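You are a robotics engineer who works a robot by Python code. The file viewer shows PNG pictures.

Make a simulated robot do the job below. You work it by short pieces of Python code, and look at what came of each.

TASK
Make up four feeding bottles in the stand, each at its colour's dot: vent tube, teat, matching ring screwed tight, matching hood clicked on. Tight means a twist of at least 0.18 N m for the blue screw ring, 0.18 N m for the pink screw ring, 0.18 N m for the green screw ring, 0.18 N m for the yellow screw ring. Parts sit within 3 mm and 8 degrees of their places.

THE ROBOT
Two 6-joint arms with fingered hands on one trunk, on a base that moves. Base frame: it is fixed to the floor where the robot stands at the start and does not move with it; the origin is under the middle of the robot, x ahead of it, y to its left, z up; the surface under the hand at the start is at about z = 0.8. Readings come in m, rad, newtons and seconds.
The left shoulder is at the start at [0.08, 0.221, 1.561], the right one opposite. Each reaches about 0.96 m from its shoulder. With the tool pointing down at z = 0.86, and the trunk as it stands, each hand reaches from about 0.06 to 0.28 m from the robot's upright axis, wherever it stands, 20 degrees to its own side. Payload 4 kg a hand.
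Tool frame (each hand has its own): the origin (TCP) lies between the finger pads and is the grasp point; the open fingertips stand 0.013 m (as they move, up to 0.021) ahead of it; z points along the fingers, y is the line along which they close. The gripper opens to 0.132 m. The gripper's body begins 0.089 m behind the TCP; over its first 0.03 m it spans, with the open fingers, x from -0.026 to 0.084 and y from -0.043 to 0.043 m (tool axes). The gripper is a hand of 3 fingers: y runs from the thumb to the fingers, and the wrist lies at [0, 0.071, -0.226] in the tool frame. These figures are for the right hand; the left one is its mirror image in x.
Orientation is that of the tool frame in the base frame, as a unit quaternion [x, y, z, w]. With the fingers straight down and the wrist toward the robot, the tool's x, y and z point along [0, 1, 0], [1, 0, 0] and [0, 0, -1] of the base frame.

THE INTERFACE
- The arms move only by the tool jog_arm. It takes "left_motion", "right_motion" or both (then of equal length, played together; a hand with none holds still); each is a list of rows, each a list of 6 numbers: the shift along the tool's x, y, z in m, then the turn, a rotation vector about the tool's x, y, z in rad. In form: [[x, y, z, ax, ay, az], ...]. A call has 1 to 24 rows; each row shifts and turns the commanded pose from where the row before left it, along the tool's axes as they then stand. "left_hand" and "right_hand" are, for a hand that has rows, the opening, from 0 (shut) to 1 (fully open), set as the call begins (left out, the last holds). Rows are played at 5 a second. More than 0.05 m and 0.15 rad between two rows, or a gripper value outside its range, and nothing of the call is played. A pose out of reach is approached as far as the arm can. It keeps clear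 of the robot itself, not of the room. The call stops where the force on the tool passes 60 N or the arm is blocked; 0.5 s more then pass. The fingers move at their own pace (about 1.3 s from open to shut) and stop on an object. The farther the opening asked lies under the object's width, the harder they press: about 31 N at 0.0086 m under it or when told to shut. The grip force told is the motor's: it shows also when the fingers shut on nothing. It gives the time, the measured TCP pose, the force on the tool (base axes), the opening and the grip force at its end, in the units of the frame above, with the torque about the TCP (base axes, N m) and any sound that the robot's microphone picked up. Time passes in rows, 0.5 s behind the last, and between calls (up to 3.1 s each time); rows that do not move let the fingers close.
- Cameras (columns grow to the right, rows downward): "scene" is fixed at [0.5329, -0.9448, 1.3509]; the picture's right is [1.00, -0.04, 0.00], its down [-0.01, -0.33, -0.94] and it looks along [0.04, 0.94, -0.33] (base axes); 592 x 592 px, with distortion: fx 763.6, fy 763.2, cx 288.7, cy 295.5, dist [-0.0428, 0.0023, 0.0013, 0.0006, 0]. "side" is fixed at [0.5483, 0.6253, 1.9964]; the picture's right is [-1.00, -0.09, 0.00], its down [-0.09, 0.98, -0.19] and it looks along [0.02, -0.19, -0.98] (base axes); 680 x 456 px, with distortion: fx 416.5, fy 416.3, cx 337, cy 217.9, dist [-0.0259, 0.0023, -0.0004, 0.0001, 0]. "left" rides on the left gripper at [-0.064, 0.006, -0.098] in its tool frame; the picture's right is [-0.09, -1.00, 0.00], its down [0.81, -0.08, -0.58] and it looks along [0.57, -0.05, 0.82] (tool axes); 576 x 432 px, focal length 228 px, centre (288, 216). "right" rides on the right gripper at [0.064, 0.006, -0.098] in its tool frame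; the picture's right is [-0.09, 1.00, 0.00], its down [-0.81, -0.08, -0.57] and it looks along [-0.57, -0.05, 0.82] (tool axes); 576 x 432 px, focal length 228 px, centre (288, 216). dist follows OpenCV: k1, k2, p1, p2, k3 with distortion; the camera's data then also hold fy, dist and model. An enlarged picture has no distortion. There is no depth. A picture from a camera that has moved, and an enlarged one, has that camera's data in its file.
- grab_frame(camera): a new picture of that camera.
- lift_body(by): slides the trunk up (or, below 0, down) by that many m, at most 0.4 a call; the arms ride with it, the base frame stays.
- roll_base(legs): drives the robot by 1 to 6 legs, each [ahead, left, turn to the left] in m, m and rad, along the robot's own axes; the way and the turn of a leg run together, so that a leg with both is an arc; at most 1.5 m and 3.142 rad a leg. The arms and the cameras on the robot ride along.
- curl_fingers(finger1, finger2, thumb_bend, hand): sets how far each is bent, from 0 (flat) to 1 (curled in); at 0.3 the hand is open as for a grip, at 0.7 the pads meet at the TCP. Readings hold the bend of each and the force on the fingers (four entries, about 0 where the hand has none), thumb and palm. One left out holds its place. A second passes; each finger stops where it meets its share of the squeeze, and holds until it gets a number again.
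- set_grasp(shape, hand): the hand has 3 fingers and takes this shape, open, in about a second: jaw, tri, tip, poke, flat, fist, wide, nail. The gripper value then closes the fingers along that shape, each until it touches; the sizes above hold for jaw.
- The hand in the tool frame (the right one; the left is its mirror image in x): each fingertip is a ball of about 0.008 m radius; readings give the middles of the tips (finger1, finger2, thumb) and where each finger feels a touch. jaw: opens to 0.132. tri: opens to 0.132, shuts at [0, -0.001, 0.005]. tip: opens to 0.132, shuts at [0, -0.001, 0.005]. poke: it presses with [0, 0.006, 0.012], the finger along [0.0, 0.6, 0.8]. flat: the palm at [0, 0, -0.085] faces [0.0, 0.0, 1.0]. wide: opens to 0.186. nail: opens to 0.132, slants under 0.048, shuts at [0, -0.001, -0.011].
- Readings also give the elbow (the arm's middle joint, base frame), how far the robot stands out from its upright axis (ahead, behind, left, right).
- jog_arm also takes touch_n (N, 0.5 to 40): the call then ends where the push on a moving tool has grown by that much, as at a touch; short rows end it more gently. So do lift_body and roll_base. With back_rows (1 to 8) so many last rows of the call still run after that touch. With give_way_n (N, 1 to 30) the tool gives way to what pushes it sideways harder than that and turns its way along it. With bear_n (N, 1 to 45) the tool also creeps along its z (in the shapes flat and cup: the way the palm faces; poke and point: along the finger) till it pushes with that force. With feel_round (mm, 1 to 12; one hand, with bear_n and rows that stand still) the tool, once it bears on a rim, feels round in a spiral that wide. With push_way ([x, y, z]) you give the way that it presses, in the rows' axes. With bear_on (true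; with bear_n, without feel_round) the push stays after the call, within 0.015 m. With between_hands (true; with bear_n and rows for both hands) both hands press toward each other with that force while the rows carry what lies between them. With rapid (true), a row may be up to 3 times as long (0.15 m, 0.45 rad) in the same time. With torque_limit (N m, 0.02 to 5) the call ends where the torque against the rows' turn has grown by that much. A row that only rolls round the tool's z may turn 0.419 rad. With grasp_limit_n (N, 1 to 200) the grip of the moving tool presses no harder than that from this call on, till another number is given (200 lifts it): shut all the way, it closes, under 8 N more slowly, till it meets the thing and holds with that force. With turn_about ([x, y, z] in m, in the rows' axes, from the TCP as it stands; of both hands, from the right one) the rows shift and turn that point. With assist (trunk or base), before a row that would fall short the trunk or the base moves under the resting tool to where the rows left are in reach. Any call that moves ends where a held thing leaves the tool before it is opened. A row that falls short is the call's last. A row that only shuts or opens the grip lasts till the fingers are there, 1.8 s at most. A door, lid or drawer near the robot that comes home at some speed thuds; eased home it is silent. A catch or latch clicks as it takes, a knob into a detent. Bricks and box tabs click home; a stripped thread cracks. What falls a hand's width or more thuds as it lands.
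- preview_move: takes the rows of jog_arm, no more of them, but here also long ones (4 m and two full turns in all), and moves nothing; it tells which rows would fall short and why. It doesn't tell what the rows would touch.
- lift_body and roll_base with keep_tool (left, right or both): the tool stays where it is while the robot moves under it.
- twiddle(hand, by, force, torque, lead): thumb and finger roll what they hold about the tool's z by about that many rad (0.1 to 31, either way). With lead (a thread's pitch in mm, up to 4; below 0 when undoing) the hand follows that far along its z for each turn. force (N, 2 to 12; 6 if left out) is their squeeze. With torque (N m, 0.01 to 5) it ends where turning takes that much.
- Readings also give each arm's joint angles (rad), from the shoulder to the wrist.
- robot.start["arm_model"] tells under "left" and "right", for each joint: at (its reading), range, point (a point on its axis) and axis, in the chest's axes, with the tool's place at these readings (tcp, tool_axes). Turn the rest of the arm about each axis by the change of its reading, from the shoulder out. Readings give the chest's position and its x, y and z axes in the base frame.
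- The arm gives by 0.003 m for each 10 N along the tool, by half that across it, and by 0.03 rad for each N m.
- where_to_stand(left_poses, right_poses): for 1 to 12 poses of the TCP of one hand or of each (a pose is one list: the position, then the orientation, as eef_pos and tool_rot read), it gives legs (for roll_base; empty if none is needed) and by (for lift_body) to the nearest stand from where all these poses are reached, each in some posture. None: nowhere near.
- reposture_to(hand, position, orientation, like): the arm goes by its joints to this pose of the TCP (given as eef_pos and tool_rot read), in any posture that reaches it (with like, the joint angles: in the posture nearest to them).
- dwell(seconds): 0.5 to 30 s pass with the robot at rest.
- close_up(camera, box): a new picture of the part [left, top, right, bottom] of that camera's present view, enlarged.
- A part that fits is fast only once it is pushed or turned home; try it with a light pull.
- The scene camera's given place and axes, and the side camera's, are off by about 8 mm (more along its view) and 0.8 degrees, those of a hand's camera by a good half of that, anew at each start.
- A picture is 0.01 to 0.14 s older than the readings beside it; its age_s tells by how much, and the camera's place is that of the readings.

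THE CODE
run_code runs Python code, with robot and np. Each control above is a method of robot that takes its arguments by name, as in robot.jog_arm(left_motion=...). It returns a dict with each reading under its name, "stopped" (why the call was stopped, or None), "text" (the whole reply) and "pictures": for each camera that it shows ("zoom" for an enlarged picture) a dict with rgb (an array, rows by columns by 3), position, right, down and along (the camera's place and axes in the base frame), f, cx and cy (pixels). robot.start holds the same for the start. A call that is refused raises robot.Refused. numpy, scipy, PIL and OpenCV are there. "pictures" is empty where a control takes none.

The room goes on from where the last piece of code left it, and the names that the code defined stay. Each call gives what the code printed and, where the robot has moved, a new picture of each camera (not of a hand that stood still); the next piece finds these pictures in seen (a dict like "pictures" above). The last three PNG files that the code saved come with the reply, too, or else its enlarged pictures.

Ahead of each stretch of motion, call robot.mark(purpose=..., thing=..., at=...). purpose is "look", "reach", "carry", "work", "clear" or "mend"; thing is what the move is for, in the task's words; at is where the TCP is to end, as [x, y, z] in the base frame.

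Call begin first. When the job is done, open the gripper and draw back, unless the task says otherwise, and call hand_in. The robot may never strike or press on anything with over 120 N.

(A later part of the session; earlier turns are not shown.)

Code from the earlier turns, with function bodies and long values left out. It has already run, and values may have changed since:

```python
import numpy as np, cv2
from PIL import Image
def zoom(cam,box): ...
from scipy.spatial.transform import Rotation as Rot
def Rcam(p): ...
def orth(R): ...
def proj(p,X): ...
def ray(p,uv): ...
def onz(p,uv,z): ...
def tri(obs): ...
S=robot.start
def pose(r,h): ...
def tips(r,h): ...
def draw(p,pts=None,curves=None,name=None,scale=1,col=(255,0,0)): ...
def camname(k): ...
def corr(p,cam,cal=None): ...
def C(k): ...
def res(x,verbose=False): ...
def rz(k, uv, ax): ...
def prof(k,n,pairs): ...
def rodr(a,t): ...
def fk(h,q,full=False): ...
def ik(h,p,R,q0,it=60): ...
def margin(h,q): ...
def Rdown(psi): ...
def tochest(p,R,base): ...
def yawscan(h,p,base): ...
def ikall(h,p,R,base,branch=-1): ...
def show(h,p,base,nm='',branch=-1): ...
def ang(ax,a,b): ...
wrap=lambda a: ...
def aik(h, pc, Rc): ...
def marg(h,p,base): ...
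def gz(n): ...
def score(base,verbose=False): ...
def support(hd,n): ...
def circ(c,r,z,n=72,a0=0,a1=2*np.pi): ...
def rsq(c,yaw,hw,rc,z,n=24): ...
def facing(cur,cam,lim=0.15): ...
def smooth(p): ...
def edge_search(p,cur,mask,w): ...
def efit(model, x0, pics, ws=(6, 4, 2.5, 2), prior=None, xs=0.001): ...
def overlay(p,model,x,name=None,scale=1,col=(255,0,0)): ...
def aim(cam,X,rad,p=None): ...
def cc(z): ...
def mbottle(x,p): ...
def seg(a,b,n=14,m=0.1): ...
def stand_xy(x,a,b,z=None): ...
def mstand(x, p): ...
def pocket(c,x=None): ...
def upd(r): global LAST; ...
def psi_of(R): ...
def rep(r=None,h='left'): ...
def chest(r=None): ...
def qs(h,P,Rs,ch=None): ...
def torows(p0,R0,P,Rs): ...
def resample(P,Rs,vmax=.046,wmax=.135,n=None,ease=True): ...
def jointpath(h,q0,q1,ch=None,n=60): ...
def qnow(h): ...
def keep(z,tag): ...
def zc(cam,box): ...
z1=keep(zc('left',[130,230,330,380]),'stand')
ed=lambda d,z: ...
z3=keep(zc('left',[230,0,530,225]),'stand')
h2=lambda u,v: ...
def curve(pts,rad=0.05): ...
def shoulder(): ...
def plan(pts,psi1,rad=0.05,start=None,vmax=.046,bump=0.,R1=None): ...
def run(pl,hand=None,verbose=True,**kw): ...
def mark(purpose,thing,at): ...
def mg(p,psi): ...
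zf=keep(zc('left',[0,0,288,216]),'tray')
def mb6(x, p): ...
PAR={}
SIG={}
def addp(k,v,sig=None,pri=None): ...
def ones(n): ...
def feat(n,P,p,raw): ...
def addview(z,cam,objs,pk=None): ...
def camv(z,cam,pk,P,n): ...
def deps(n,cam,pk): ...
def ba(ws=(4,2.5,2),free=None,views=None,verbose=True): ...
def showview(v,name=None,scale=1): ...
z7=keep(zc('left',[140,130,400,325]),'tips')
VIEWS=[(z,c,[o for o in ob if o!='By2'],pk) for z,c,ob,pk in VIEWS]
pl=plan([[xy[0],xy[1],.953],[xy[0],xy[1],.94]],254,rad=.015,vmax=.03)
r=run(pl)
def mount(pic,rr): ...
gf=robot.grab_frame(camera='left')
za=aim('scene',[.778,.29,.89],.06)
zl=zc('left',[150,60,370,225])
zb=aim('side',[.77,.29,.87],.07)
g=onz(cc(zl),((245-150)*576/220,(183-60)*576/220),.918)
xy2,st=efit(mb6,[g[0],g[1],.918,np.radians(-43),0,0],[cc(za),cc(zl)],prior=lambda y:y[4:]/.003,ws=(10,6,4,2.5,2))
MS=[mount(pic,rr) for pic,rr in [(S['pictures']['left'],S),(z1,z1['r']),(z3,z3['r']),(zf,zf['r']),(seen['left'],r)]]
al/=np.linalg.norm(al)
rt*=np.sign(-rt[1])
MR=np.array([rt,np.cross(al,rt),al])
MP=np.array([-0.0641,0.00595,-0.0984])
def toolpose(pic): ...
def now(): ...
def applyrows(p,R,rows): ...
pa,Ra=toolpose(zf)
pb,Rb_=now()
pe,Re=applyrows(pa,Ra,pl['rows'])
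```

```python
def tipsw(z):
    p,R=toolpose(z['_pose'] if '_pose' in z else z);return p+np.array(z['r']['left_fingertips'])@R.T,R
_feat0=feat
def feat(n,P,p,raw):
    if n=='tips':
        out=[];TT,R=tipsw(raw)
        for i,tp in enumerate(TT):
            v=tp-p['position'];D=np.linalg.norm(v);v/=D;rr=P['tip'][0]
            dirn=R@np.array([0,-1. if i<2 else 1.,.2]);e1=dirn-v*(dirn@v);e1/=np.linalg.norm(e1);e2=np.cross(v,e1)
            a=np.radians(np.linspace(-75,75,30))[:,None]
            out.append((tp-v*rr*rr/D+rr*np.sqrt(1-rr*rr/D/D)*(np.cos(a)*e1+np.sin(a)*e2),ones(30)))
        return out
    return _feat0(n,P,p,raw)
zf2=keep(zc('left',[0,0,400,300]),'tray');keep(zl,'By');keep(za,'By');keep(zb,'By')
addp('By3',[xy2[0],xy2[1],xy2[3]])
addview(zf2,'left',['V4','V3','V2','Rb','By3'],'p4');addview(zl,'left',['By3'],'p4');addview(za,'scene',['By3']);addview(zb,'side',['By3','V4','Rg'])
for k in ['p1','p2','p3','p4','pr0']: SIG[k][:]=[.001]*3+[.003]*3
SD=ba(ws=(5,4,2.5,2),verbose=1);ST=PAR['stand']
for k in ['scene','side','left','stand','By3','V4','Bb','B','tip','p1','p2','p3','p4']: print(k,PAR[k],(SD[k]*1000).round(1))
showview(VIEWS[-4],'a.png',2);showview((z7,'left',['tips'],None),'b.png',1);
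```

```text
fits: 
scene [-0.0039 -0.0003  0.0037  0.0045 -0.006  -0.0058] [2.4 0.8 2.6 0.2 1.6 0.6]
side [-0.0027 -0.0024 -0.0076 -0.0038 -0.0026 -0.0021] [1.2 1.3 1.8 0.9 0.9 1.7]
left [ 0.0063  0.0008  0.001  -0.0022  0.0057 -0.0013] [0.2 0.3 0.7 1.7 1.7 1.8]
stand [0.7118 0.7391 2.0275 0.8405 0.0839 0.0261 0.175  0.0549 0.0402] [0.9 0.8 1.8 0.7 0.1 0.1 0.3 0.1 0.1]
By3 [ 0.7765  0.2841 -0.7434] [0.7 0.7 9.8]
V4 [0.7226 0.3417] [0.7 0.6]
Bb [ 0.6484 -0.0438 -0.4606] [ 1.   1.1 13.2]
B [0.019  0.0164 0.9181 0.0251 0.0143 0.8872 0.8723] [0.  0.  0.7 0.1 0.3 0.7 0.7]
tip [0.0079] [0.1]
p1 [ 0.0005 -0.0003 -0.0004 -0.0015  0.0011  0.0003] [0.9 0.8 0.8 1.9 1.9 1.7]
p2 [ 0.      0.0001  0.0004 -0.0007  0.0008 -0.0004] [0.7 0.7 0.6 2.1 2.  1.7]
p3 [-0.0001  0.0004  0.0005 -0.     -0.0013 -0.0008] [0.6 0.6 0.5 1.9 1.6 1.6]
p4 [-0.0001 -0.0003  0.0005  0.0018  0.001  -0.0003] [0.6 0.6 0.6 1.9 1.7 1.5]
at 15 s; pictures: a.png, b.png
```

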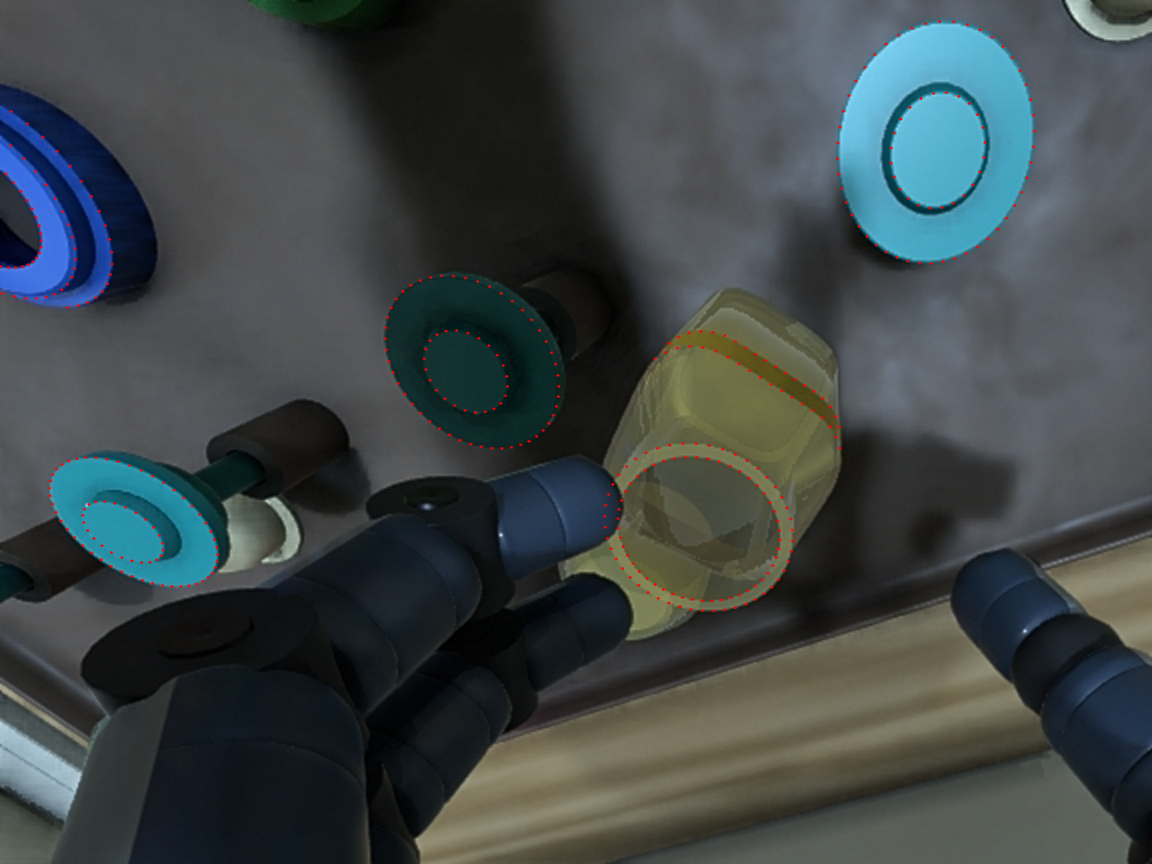

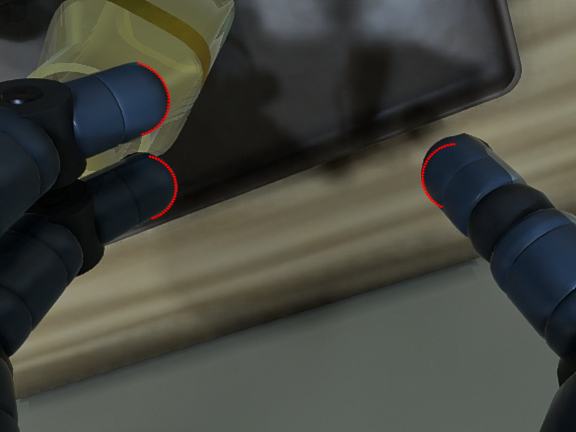

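```python
def plan2(pts,psi1,**kw): return plan(pts,psi1,start=now(),**kw)
def run(pl,hand=None,verbose=True,**kw):
    assert pl['m'].min()>0.02,('margin',pl['m'],pl['j'])
    assert len(pl['rows'])<=24,len(pl['rows'])
    if hand is not None: kw['left_hand']=float(hand)
    r=upd(robot.jog_arm(left_motion=pl['rows'],**kw))
    if verbose: rep2(r,pl['P'][-1])
    return r
def rep2(r,tgt=None):
    p,R=now()
    print('t %.1f stop %s | p'%(r['time_s'],r['stopped']),p,'psi %.1f'%psi_of(R),'z',R[:2,2],'| F',r['left_wrist_force'],'T',r['left_wrist_torque'],'| w',r['left_grip_width'],'g',r['left_grip_force'],'' if tgt is None else '| err %s'%((p-tgt)*1000).round(1))
    for l in r['text'].split('\n'):
        if not l.startswith(('left_','right_','time_s','trunk','robot x','stands','chest','left joints')): print('   >',l)
def gripc(rad):
    return (rad+.008-np.sqrt((rad+.008)**2-.012**2))/2
def tcp_for(c,psi,rad,z): 
    y=Rdown(np.radians(psi))[:,1];return np.r_[np.array(c[:2])-gripc(rad)*y[:2],z]
def close(lim,val=0.):
    r=upd(robot.jog_arm(left_motion=[[0]*6],left_hand=val,grasp_limit_n=lim));rep2(r);print('   tips',r['left_fingertips'],r['left_finger forces']);return r
tg=tcp_for(PAR['By3'],254,.019,.9145)
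pl=plan2([[tg[0],tg[1],.938],tg],254,rad=.012,vmax=.02);print(pl['P'])
mark('reach','yellow bottle',tg)
r=run(pl)
p,R=now()
if np.linalg.norm(p-tg)<.0035: r=close(14);print(r['text'])
```

```text
[[0.7792 0.2964 0.9397]
 [0.7771 0.2864 0.9312]
 [0.7769 0.2854 0.9201]
 [0.7769 0.2854 0.9145]]
t 16.0 stop None | p [0.7779 0.2868 0.9158] psi 254.1 z [0.0039 0.001 ] | F [-0.1, 0.3, 0.3] T [-0.01, -0.01, -0.02] | w 0.0591 g 0.1 | err [1.  1.4 1.3]
t 17.8 stop None | p [0.7779 0.2867 0.9158] psi 254.1 z [0.0042 0.0009] | F [-0.8, -0.4, -0.3] T [-0.02, -0.01, -0.02] | w 0.0315 g 13.7 
   tips [[-0.0121, 0.0248, 0.0048], [0.0125, 0.0249, 0.0048], [-0.0001, -0.0222, 0.0029]] [6.2, 6.5, 0.0, 0.1, 12.2, 0.0]
time_s: 17.8
left_eef_pos: [0.7779, 0.2874, 0.9153]
left_tool_rot: [0.99, -0.139, 0.001, -0.001]
left_wrist_force: [-0.8, -0.4, -0.3]
left_mean force: [0.1, -0.09, 0.2]
left_wrist_torque: [-0.02, -0.01, -0.02]
left_grip_width: 0.0315
left_grip_force: 13.7
left_shape: jaw
left_bend: [0.6, 0.6, 0.62]
left_finger forces: [6.2, 6.5, 0.0, 0.1, 12.2, 0.0]
left_fingertips: [[-0.0121, 0.0248, 0.0048], [0.0125, 0.0249, 0.0048], [-0.0001, -0.0222, 0.0029]]
left_touch: [[-0.008, 0.0213, 0.0051], [0.0099, 0.0192, 0.0055], [-0.0016, -0.0157, 0.0036]]
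left_joint angles: [0.469, 0.358, 0.0, 1.595, -0.707, -1.766, -1.929]
left_elbow: [0.4251, 0.2598, 1.0505]
right_eef_pos: [0.2796, -0.3829, 0.8542]
right_tool_rot: [0.872, 0.326, 0.126, 0.342]
right_wrist_force: [-0.6, -1.2, 0.4]
right_mean force: [0.09, -0.19, -0.02]
right_wrist_torque: [-0.02, -0.01, 0.0]
right_grip_width: 0.1319
right_grip_force: 0.1
right_shape: jaw
right_bend: [0.3, 0.3, 0.3]
right_finger forces: [0.0, 0.0, 0.0, 0.1, 0.0, 0.0]
right_fingertips: [[0.0122, 0.0744, 0.0041], [-0.0117, 0.074, 0.005], [0.0003, -0.0746, 0.0041]]
right_joint angles: [0.248, -0.204, 0.0, 2.051, -0.002, -1.794, 0.005]
right_elbow: [-0.0157, -0.0488, 1.0125]
left joints allow a turn about the tool's z of: [1.047, -0.349]
trunk travel left (down, up): [-0.639, 0.201]
robot x, y, heading: [0.066, 0.145, -0.599]
stands out: [0.587, 0.29, 0.58, 0.356]
chest position: [0.0729, 0.1462, 1.3857]
chest axes: [[0.8252, -0.5649, -0.0019], [0.5649, 0.8252, -0.0005], [0.0019, -0.0006, 1.0]]
at 18 s; pictures: scene, left, side
```

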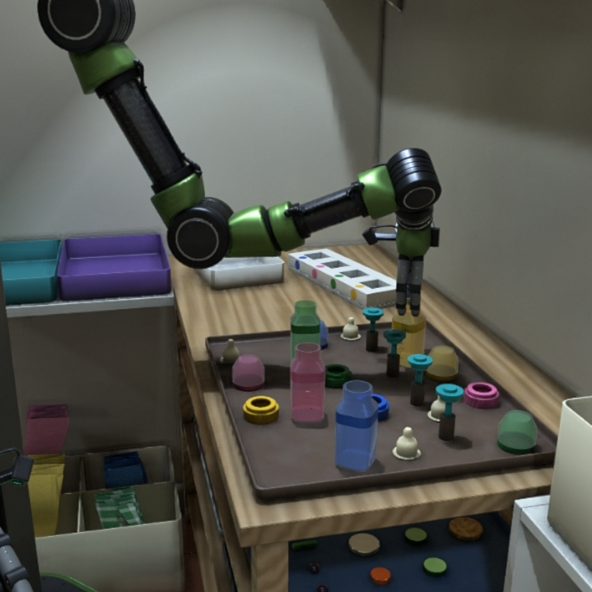

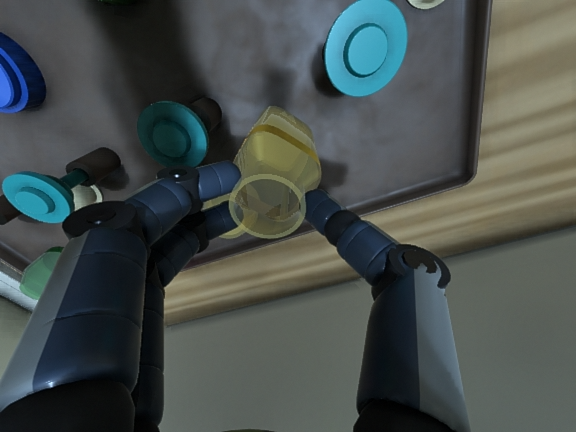

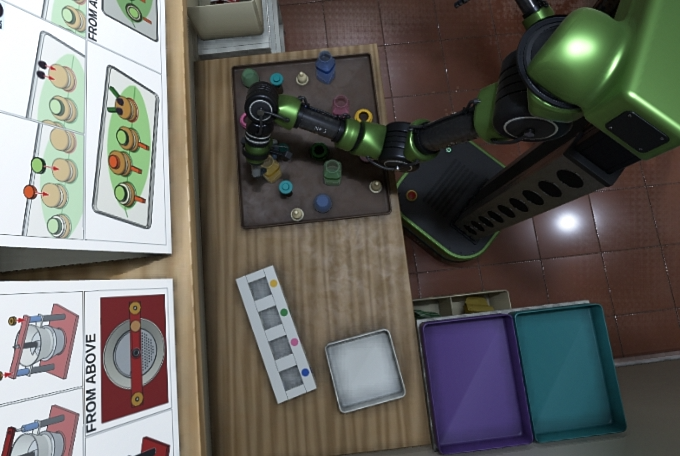

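```python
def tcp_at(c,psi,off,z):
    R=Rdown(np.radians(psi));return np.r_[np.array(c[:2])-(R@np.array([off[0],off[1],0]))[:2],z]
p,R=now();SY=np.degrees(ST[2])-90
psi1=psi_of(R)+SY-np.degrees(PAR['By3'][2])-90
tg=tcp_at(pocket('y'),psi1,(0,.0027),.961)
pl=plan2([[p[0],p[1],.972],[.812,.355,.978],[tg[0],tg[1],.978],tg],psi1,rad=[.03,.04,.03],vmax=.04);print(pl['P'],pl['m'].min())
mark('carry','yellow bottle',[tg[0],tg[1],.917])
r=run(pl)
```

```text
[[0.7779 0.2867 0.9334]
 [0.7824 0.2958 0.9658]
 [0.7985 0.3291 0.9757]
 [0.8058 0.3671 0.9774]
 [0.8039 0.4059 0.978 ]
 [0.7979 0.4443 0.978 ]
 [0.7919 0.4827 0.978 ]
 [0.7858 0.5211 0.978 ]
 [0.7797 0.5596 0.978 ]
 [0.7737 0.598  0.978 ]
 [0.7695 0.6248 0.9736]
 [0.7689 0.6283 0.961 ]] 0.16659608562354267
t 21.1 stop None | p [0.7683 0.6273 0.9597] psi 232.9 z [-0.006  -0.0004] | F [0.4, -0.4, -0.6] T [0.0, 0.0, 0.0] | w 0.0319 g 14.3 | err [-0.6 -1.  -1.3]
at 21 s; pictures: scene, left, side
```

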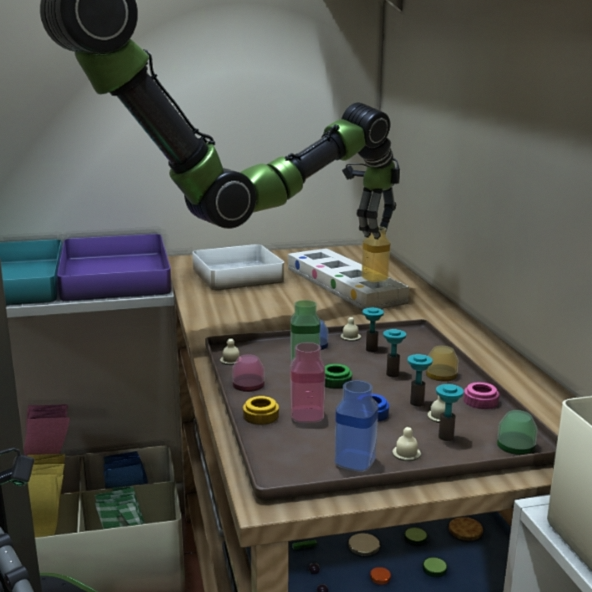

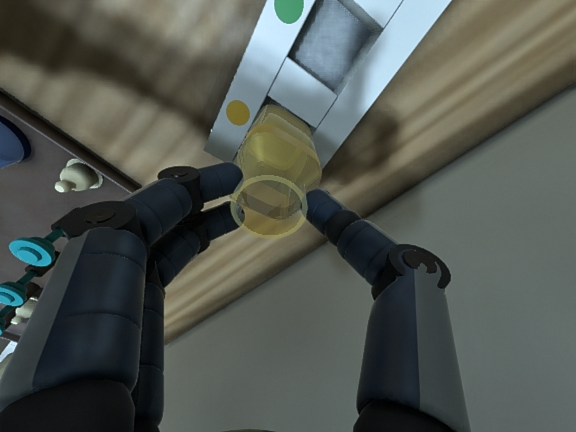

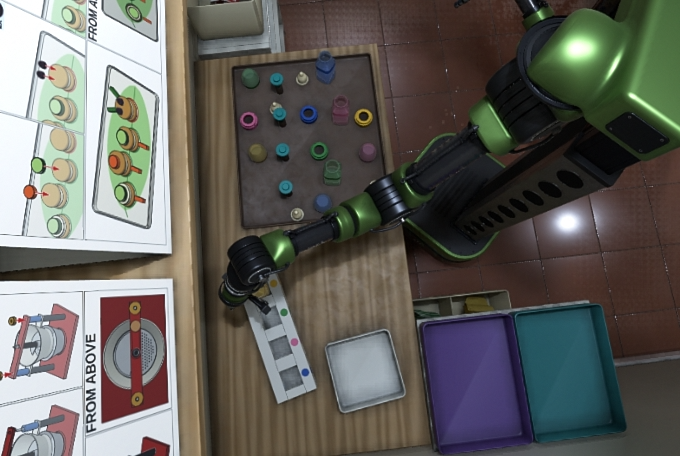

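```python
zl=keep(zc('left',[160,0,480,240]),'hoverY');zl2=keep(zc('left',[200,80,360,200]),'hoverY')
za=keep(aim('scene',pocket('y')+[0,0,.06],.075),'hoverY');zb=keep(aim('side',pocket('y')+[0,0,.03],.06),'hoverY')
addview(zl,'left',['stand'],'p5');addview(zl2,'left',['stand'],'p5');SIG['p5'][:]=[.0007]*3+[.002]*3
ba(ws=(6,4,2),free=['p5'],views=VIEWS[-2:],verbose=2);print(PAR['p5'])
def cl(z,pk): return corr(z,'left',{'left':PAR['left']+PAR[pk]})
def mb6(x,p):
    R=Rot.from_rotvec([x[4],x[5],0]).as_matrix();c=np.array(x[:3]);A=np.ones(72,bool);s=PAR['B']
    out=[(circ((0,0),s[0],0)@R.T+c,A),(circ((0,0),s[1],0)@R.T+c,A)]
    for z in (s[5]-s[2],s[6]-s[2]):
        cur=rsq((0,0),x[3],s[3],s[4],z)@R.T+c;out.append((cur,facing(cur,p['position'],0.1)))
    return out
def foot(x,d=.1125): return np.array(x[:3])+Rot.from_rotvec([x[4],x[5],0]).apply([0,0,-d])
p,R=now();c=p+R@[0,.0027,-.002]
xb,st=efit(mb6,[*c,np.radians(SY),0,0],[cl(zl,'p5'),cc(za)],ws=(10,6,4,2.5,2));print(xb,np.degrees(xb[3]),st,'foot',foot(xb),'pocket',pocket('y'),'in tool',R.T@(xb[:3]-p))
def footcurves(x):
    Rb=Rot.from_rotvec([x[4],x[5],0]).as_matrix();return [rsq((0,0),x[3],.0246,.014,-.1100)@Rb.T+x[:3],rsq((0,0),x[3],.0225,.012,-.1125)@Rb.T+x[:3]]
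def both(p,x,name,scale=2):
    return draw(p,curves=[c[m] for c,m in mb6(x,p)]+footcurves(x)+[c for c,m in mstand(ST,p)],name=name,scale=scale)
both(cl(zl2,'p5'),xb,'a.png');both(cc(za),xb,'b.png');both(cc(zb),xb,'c.png');
```

```text
fits: le/stand:185,0.3 le/stand:103,0.5
[ 0.0013 -0.0003 -0.0007 -0.0025 -0.      0.0016]
[0.7671 0.6267 0.964  0.479  0.0107 0.0103] 27.44300601485127 (369, 0.26) foot [0.7659 0.6279 0.8515] pocket [0.7673 0.6261 0.8405] in tool [-0.0006  0.0012 -0.0043]
at 21 s; pictures: a.png, b.png, c.png
```

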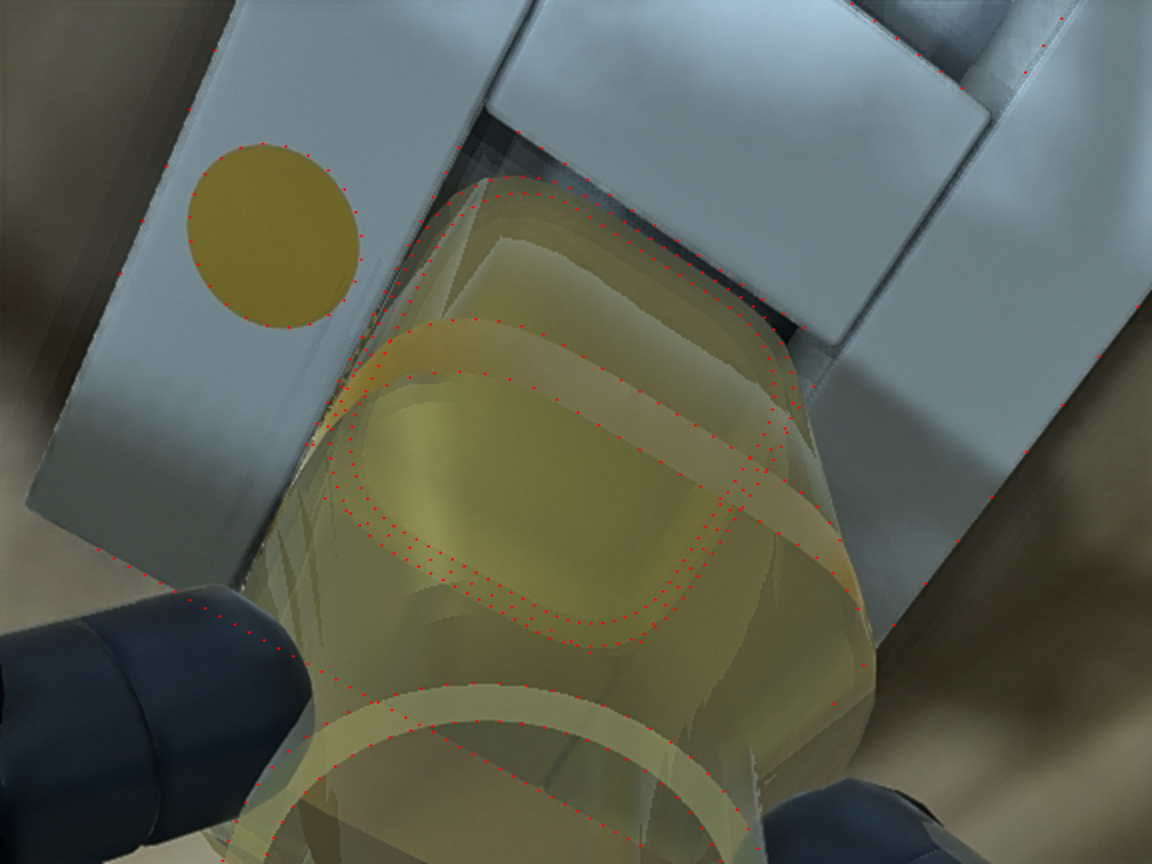

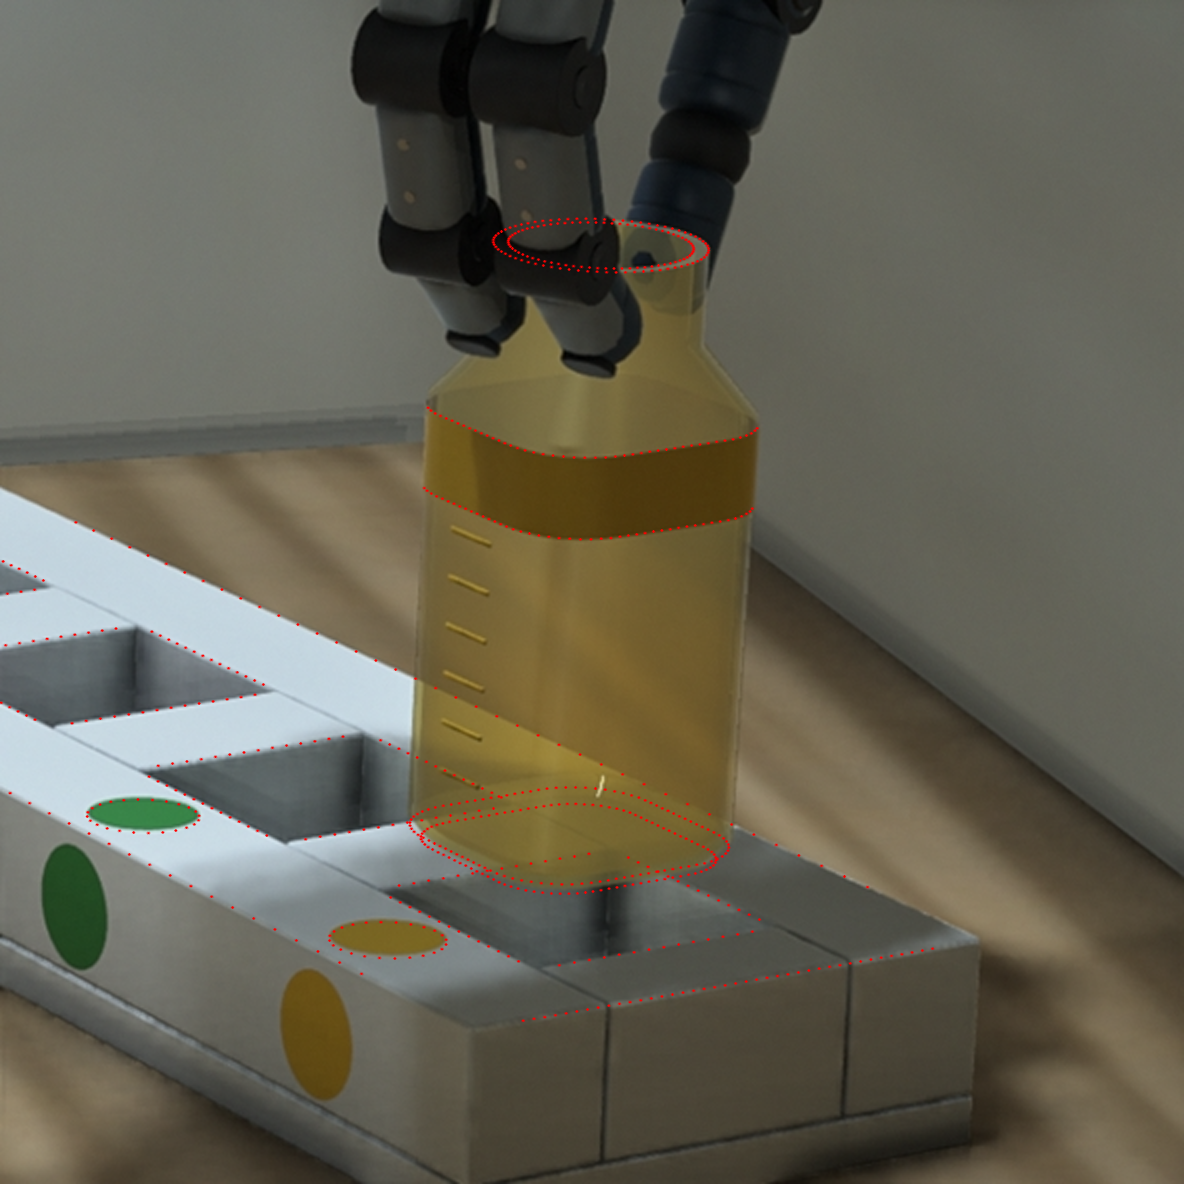

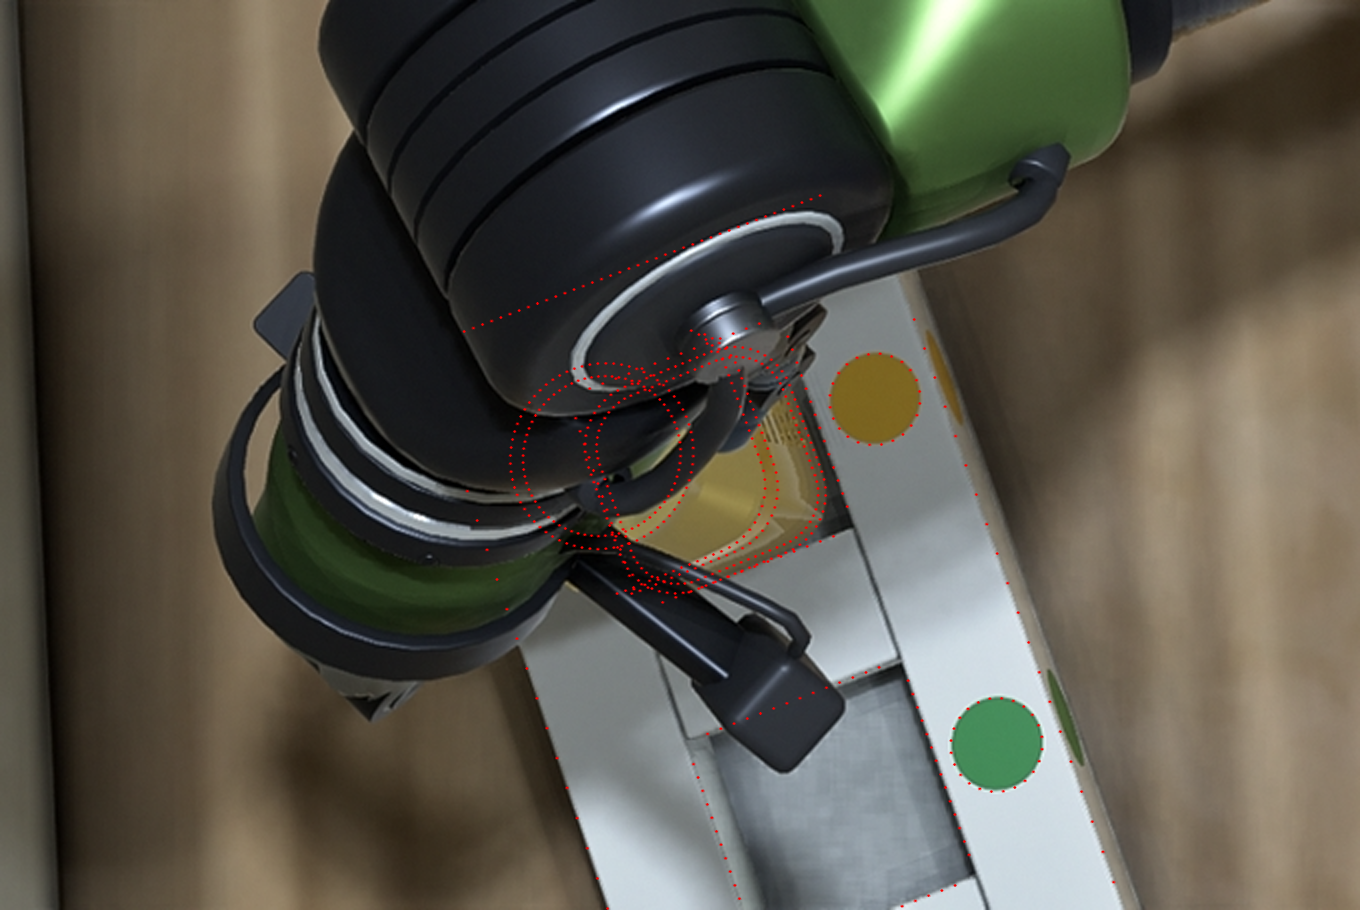

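```python
cor=stand_xy(ST,.5*ST[4]+ST[5],ST[5]);o,d=ray(cl(z3,'p2'),h2(880,247));t_=((cor[:2]-o[:2])@d[:2])/(d[:2]@d[:2]);print('floor',o+t_*d,cor)
ZF=(o+t_*d)[2]
def insert_plan(objR,objp,wantR,wantxy,steps,nalign=2):
    # move the hand so that the held thing's point objp goes over wantxy and its turn objR becomes wantR, then down by steps
    p0,R0=now();dR=Rot.from_matrix(wantR@objR.T).as_rotvec();P=[];Rs=[];dz=0
    for i,s in enumerate(steps):
        dz+=s;a=min(1,(i+1)/nalign);Q=Rot.from_rotvec(dR*a).as_matrix()
        o_=objp+np.r_[(np.array(wantxy[:2])-objp[:2])*a,-dz]
        P.append(o_+Q@(p0-objp));Rs.append(Q@R0)
    q,m=qs('left',P,Rs)
    return dict(rows=torows(p0,R0,P,Rs),P=np.array(P),R=np.array(Rs),q=q,m=m.min(1),j=m.argmin(1))
def bottleR(x): return Rot.from_rotvec([x[4],x[5],0]).as_matrix()@rodr([0,0,1],x[3])
f=foot(xb);D=f[2]-ZF;print(D)
steps=[.003,.003,.003,.0025,.003]+[.005]*4;rest=D-sum(steps);steps+=[rest*.4,rest*.3,rest*.2,rest*.1+.0005,.001,.001,.001,.001]
print(np.array(steps))
pl=insert_plan(bottleR(xb),f,rodr([0,0,1],np.radians(SY)),pocket('y'),steps)
assert .80<ZF<.812
r=run(pl,touch_n=3);print(r['left_finger forces'])
```

```text
floor [0.7049 0.8118 0.8118] [0.7052 0.8117 0.8405]
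0.03971035011565538
[0.003  0.003  0.003  0.0025 0.003  0.005  0.005  0.005  0.005  0.0021 0.0016 0.001  0.001  0.001  0.001  0.001  0.001 ]
t 25.2 stop stopped in row 17 (left hand): the force on the tool changed by as much as was asked; the commanded pose now lies on the row's line, as far along as the tool got | p [0.7693 0.6288 0.9187] psi 231.8 z [ 0.0042 -0.0095] | F [0.2, 0.2, 1.4] T [-0.01, 0.01, -0.01] | w 0.0316 g 14.4 | err [0.7 2.2 3.2]
   > stopped in row 17 (left hand): the force on the tool changed by as much as was asked; the commanded pose now lies on the row's line, as far along as the tool got
[7.1, 7.5, 0.0, 0.0, 13.5, 0.0]
at 25 s; pictures: scene, left, side
```

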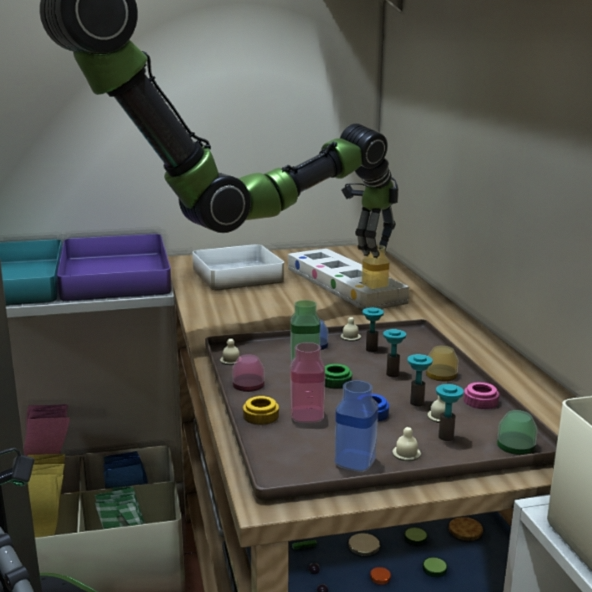

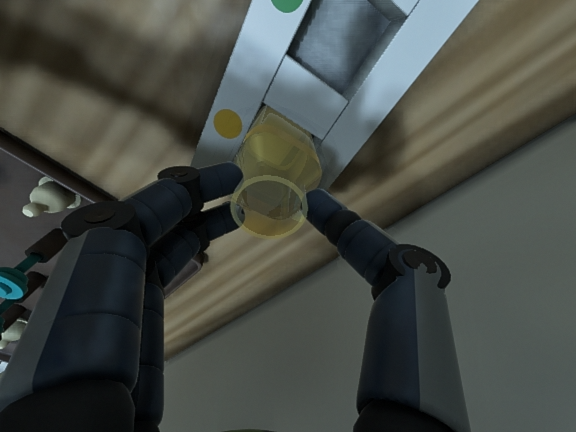

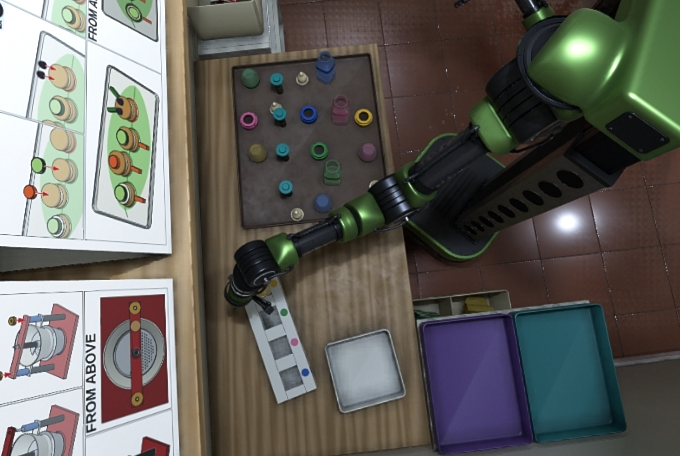

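```python
for psi in (205,210,215,220,225): print(psi,mg([*PAR['Bg'][:2],.915],psi),mg([*PAR['Bg'][:2],.98],psi),mg([*pocket('g')[:2],.98],psi+25),mg([*pocket('g')[:2],.918],psi+25))
def release_and_go(pl,hand,**kw):
    pl=dict(pl);pl['rows']=[[0.]*6]+pl['rows'];return run(pl,hand=hand,**kw)
p,R=now();tg=tcp_for(PAR['Bg'],218,.019,.945)
pl=plan2([[p[0],p[1],.968],[tg[0],tg[1],.968],tg],218,rad=[.02,.04]);print(pl['P'],pl['m'])
mark('reach','green bottle',[tg[0],tg[1],.9145])
r=release_and_go(pl,.45)
```

```text
205 (0.29, 2) (0.16, 2) (0.02, 5) (0.04, 5)
210 (0.3, 2) (0.17, 2) (0.11, 5) (0.14, 5)
215 (0.31, 2) (0.18, 2) (0.2, 5) (0.24, 5)
220 (0.32, 2) (0.19, 2) (0.28, 5) (0.33, 5)
225 (0.33, 2) (0.21, 2) (0.37, 5) (0.43, 5)
[[0.7693 0.6288 0.9379]
 [0.7615 0.6131 0.9669]
 [0.7428 0.5752 0.968 ]
 [0.7241 0.5373 0.968 ]
 [0.7054 0.4994 0.968 ]
 [0.6867 0.4614 0.968 ]
 [0.668  0.4235 0.968 ]
 [0.6493 0.3856 0.968 ]
 [0.6306 0.3476 0.968 ]
 [0.6118 0.3097 0.9678]
 [0.5993 0.2842 0.9596]
 [0.5984 0.2825 0.945 ]] [0.2023 0.1971 0.2237 0.2512 0.2795 0.309  0.3402 0.3659 0.304  0.2465 0.2291 0.2547]
t 30.0 stop None | p [0.5965 0.2829 0.9451] psi 217.9 z [-0.0012 -0.0044] | F [0.0, -0.9, 0.3] T [-0.03, 0.0, 0.01] | w 0.0588 g 0.0 | err [-1.9  0.5  0.1]
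at 30 s; pictures: scene, left, side
```

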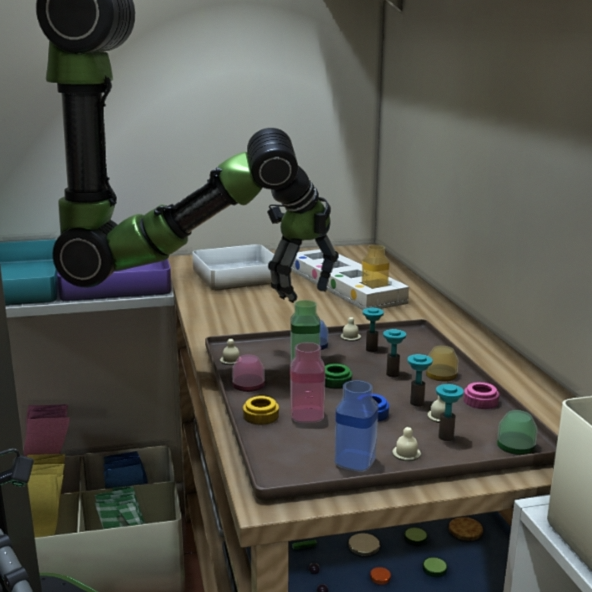

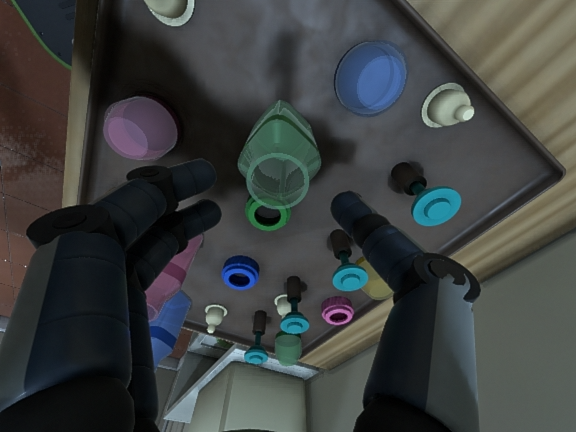

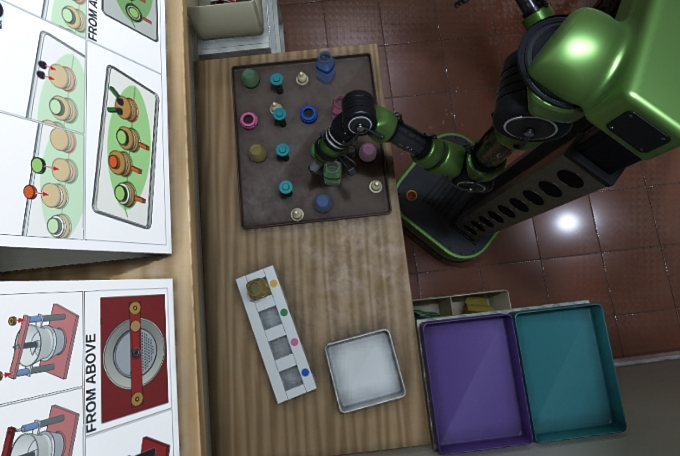

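```python
za=keep(zc('left',[200,70,480,280]),'Bg');zb=keep(zc('left',[170,220,380,378]),'Bg');zd=keep(zc('left',[220,95,340,185]),'Bg')
addview(za,'left',['Bg','V4','T3','tips'],'p6');addview(zb,'left',['Rb','Rp','V3','V2','V1','T1'],'p6');addview(zd,'left',['Bg'],'p6')
for k in PAR:
    if k[0]=='p' and k!='pr0': SIG[k][:]=[.0006]*3+[.002]*3
ba(ws=(8,4),free=['p6'],views=VIEWS[-3:],verbose=2);print(PAR['p6'])
SD=ba(ws=(3,2),verbose=1);ST=PAR['stand'];SY=np.degrees(ST[2])-90
for k in ['left','stand','Bg','V4','Bb','B','p1','p2','p3','p4','p5','p6']: print(k,PAR[k],(SD[k]*1000).round(1))
showview(VIEWS[-3],'a.png',2);
tg=tcp_for(PAR['Bg'],218,.019,.9148)
pl=plan2([[tg[0],tg[1],.932],tg],218,rad=.01,vmax=.02)
r=run(pl)
p,R=now()
if np.linalg.norm(p-tg)<.0035: r=close(14)
```

```text
fits: le/Bg:145,0.2 le/V4:69,0.2 le/T3:42,0.4 le/tips:87,1.2 le/Rb:119,0.3 le/Rp:121,0.4 le/V3:65,0.2 le/V2:66,0.3 le/V1:69,0.4 le/T1:43,0.1 le/Bg:100,0.6
[-0.0013  0.0006  0.0009  0.0005  0.0016  0.0006]
fits: le/tips:78,0.8
left [ 0.0063  0.0007  0.0012 -0.0031  0.0056 -0.0002] [0.2 0.2 0.6 1.  1.1 1.3]
stand [0.712  0.7386 2.0266 0.8408 0.0838 0.026  0.1746 0.0548 0.0403] [0.6 0.5 1.3 0.6 0.1 0.  0.2 0.1 0.1]
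Bg [0.5974 0.2821 0.0148] [0.4 0.4 6. ]
V4 [0.7224 0.3419] [0.4 0.4]
Bb [ 0.648  -0.0429 -0.4613] [ 0.7  0.7 13.2]
B [0.0189 0.0164 0.9183 0.0251 0.0142 0.8873 0.8725] [0.  0.  0.6 0.1 0.2 0.6 0.6]
p1 [ 0.0001  0.0001 -0.     -0.0012  0.0008  0.    ] [0.5 0.5 0.5 1.2 1.3 1.2]
p2 [-0.0002  0.0001  0.0003 -0.0005  0.0003 -0.0006] [0.4 0.4 0.3 1.4 1.4 1.1]
p3 [ 0.0001  0.0001  0.0002  0.0001 -0.0018 -0.0013] [0.3 0.3 0.3 1.3 1.  1.1]
p4 [ 0.0001 -0.0006  0.0001  0.0018  0.0006 -0.0006] [0.4 0.3 0.3 1.4 1.1 1. ]
p5 [ 0.0009 -0.0001 -0.0007 -0.0022  0.0001  0.0017] [0.4 0.4 0.3 1.5 1.5 1.2]
p6 [-0.0008  0.0005  0.0007  0.0013  0.0008  0.0002] [0.4 0.3 0.3 1.1 1.1 0.9]
t 31.0 stop None | p [0.5985 0.2824 0.915 ] psi 217.9 z [0.0019 0.0042] | F [0.1, -0.3, 0.9] T [-0.01, -0.03, -0.01] | w 0.0588 g 0.0 | err [ 0.  -0.6  0.2]
t 32.9 stop None | p [0.5986 0.2823 0.9149] psi 217.8 z [0.002  0.0041] | F [0.1, 0.0, 0.4] T [-0.04, 0.02, 0.0] | w 0.0317 g 10.7 
   tips [[-0.012, 0.0248, 0.0047], [0.0114, 0.0254, 0.0049], [0.0, -0.0208, 0.0024]] [4.0, 4.0, 0.0, 0.1, 8.2, 0.0]
at 33 s; pictures: scene, left, side, a.png
```

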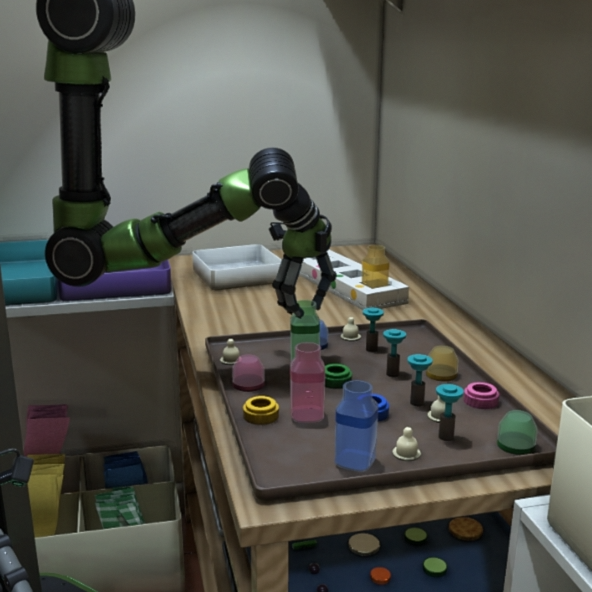

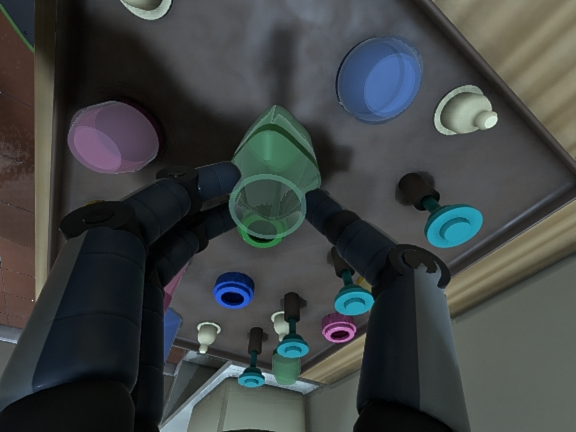

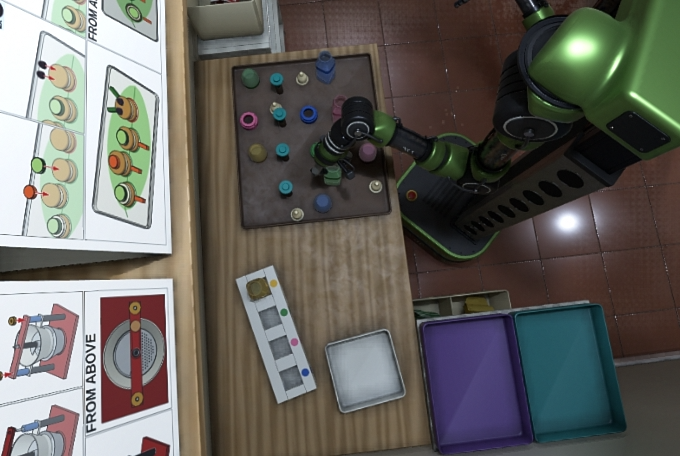

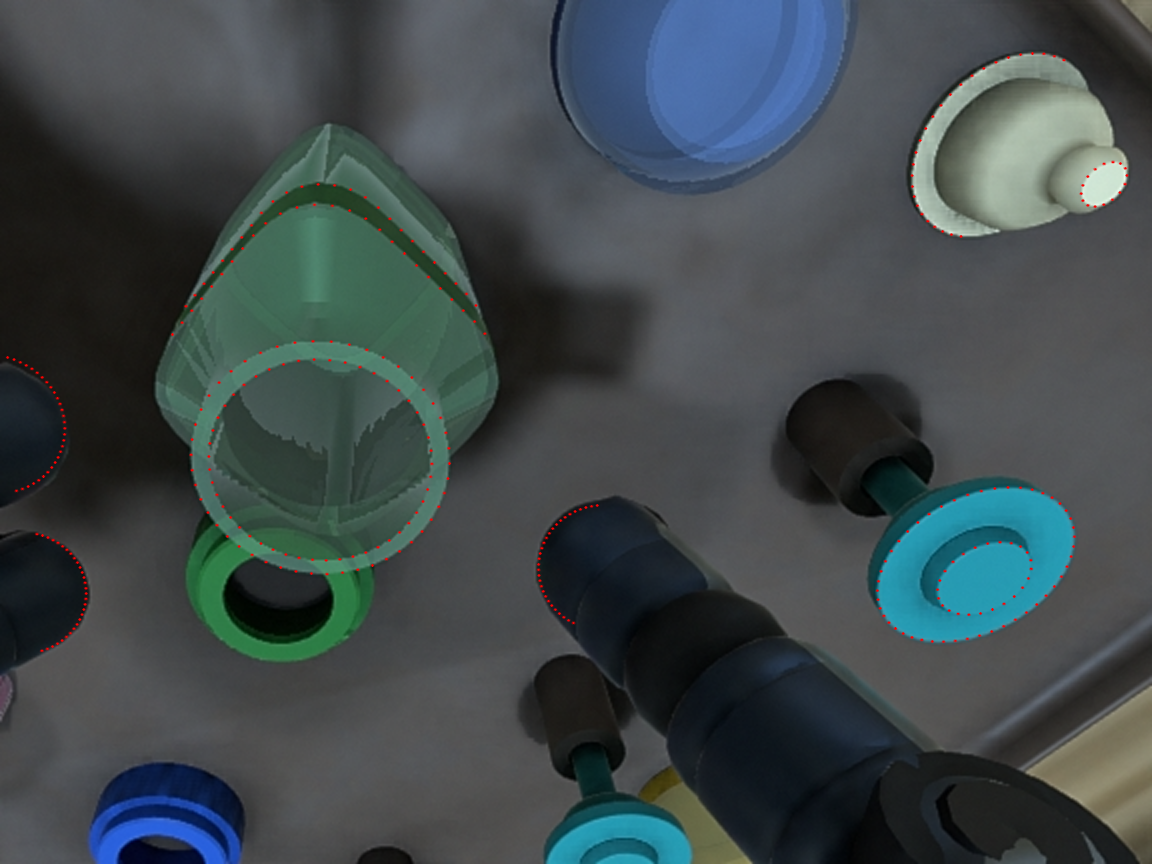

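```python
NP=[6]
def newpose():
    NP[0]+=1;k='p%d'%NP[0];addp(k,np.zeros(6),[.0006]*3+[.002]*3);return k
def bottle_hover(c,yaw0):
    global zl,zl2,za,pk
    pk=newpose()
    zl=keep(zc('left',[140,0,480,255]),'hover'+c);zl2=keep(zc('left',[195,80,365,245]),'hover'+c)
    za=keep(aim('scene',pocket(c)+[0,0,.06],.075),'hover'+c)
    addview(zl,'left',['stand'],pk);addview(zl2,'left',['stand'],pk)
    ba(ws=(7,4,2),free=[pk],views=VIEWS[-2:],verbose=2);print(PAR[pk])
    p,R=now();c_=p+R@[-.0003,.0018,-.004]
    x,st=efit(mb6,[*c_,np.radians(yaw0),0,0],[cl(zl2,pk),cc(za)],ws=(10,6,4,2.5,2))
    print(x,np.degrees(x[3]).round(1),st,'foot-pocket',((foot(x)-pocket(c))*1000).round(1),'in tool',R.T@(x[:3]-p))
    Image.fromarray(np.hstack([both(cl(zl2,pk),x,None,2),cv2.resize(both(cc(za),x,None,2),(864,864))])).save('a.png')
    return x
p,R=now()
psi1=psi_of(R)+SY-np.degrees(PAR['Bg'][2])-.6
tg=tcp_at(pocket('g'),psi1,(0,.002),.959)
pl=plan2([[p[0],p[1],.982],[.63,.60,.978],[tg[0],tg[1],.975],tg],psi1,rad=[.025,.08,.025],vmax=.042);print(pl['P'],pl['m'].min())
mark('carry','green bottle',[tg[0],tg[1],.919])
r=run(pl)
xb=bottle_hover('g',SY)
```

```text
[[0.5986 0.2823 0.9326]
 [0.5988 0.2846 0.9678]
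 [0.6022 0.3188 0.9815]
 [0.6061 0.3576 0.9811]
 [0.6099 0.3964 0.9806]
 [0.6137 0.4353 0.9801]
 [0.6176 0.4741 0.9796]
 [0.6214 0.5129 0.9791]
 [0.6271 0.5515 0.9786]
 [0.6388 0.5886 0.978 ]
 [0.6573 0.6229 0.9772]
 [0.6821 0.6529 0.9765]
 [0.7095 0.6806 0.9756]
 [0.7287 0.7    0.9715]
 [0.7313 0.7028 0.959 ]] 0.2028034403532466
t 37.2 stop None | p [0.7314 0.7012 0.9594] psi 242.7 z [ 0.0003 -0.0001] | F [1.0, 0.2, -0.5] T [0.01, 0.03, -0.02] | w 0.031 g 14.1 | err [ 0.1 -1.6  0.4]
fits: le/stand:228,0.2 le/stand:154,0.3
[ 0.0001 -0.0002  0.001  -0.0013  0.0002  0.0013]
[ 0.7306  0.6987  0.9625  0.4133  0.0055 -0.0101] 23.7 (389, 0.26) foot-pocket [ 1.3 -1.7  9.1] in tool [ 0.0004  0.0026 -0.003 ]
at 37 s; pictures: scene, left, side
```

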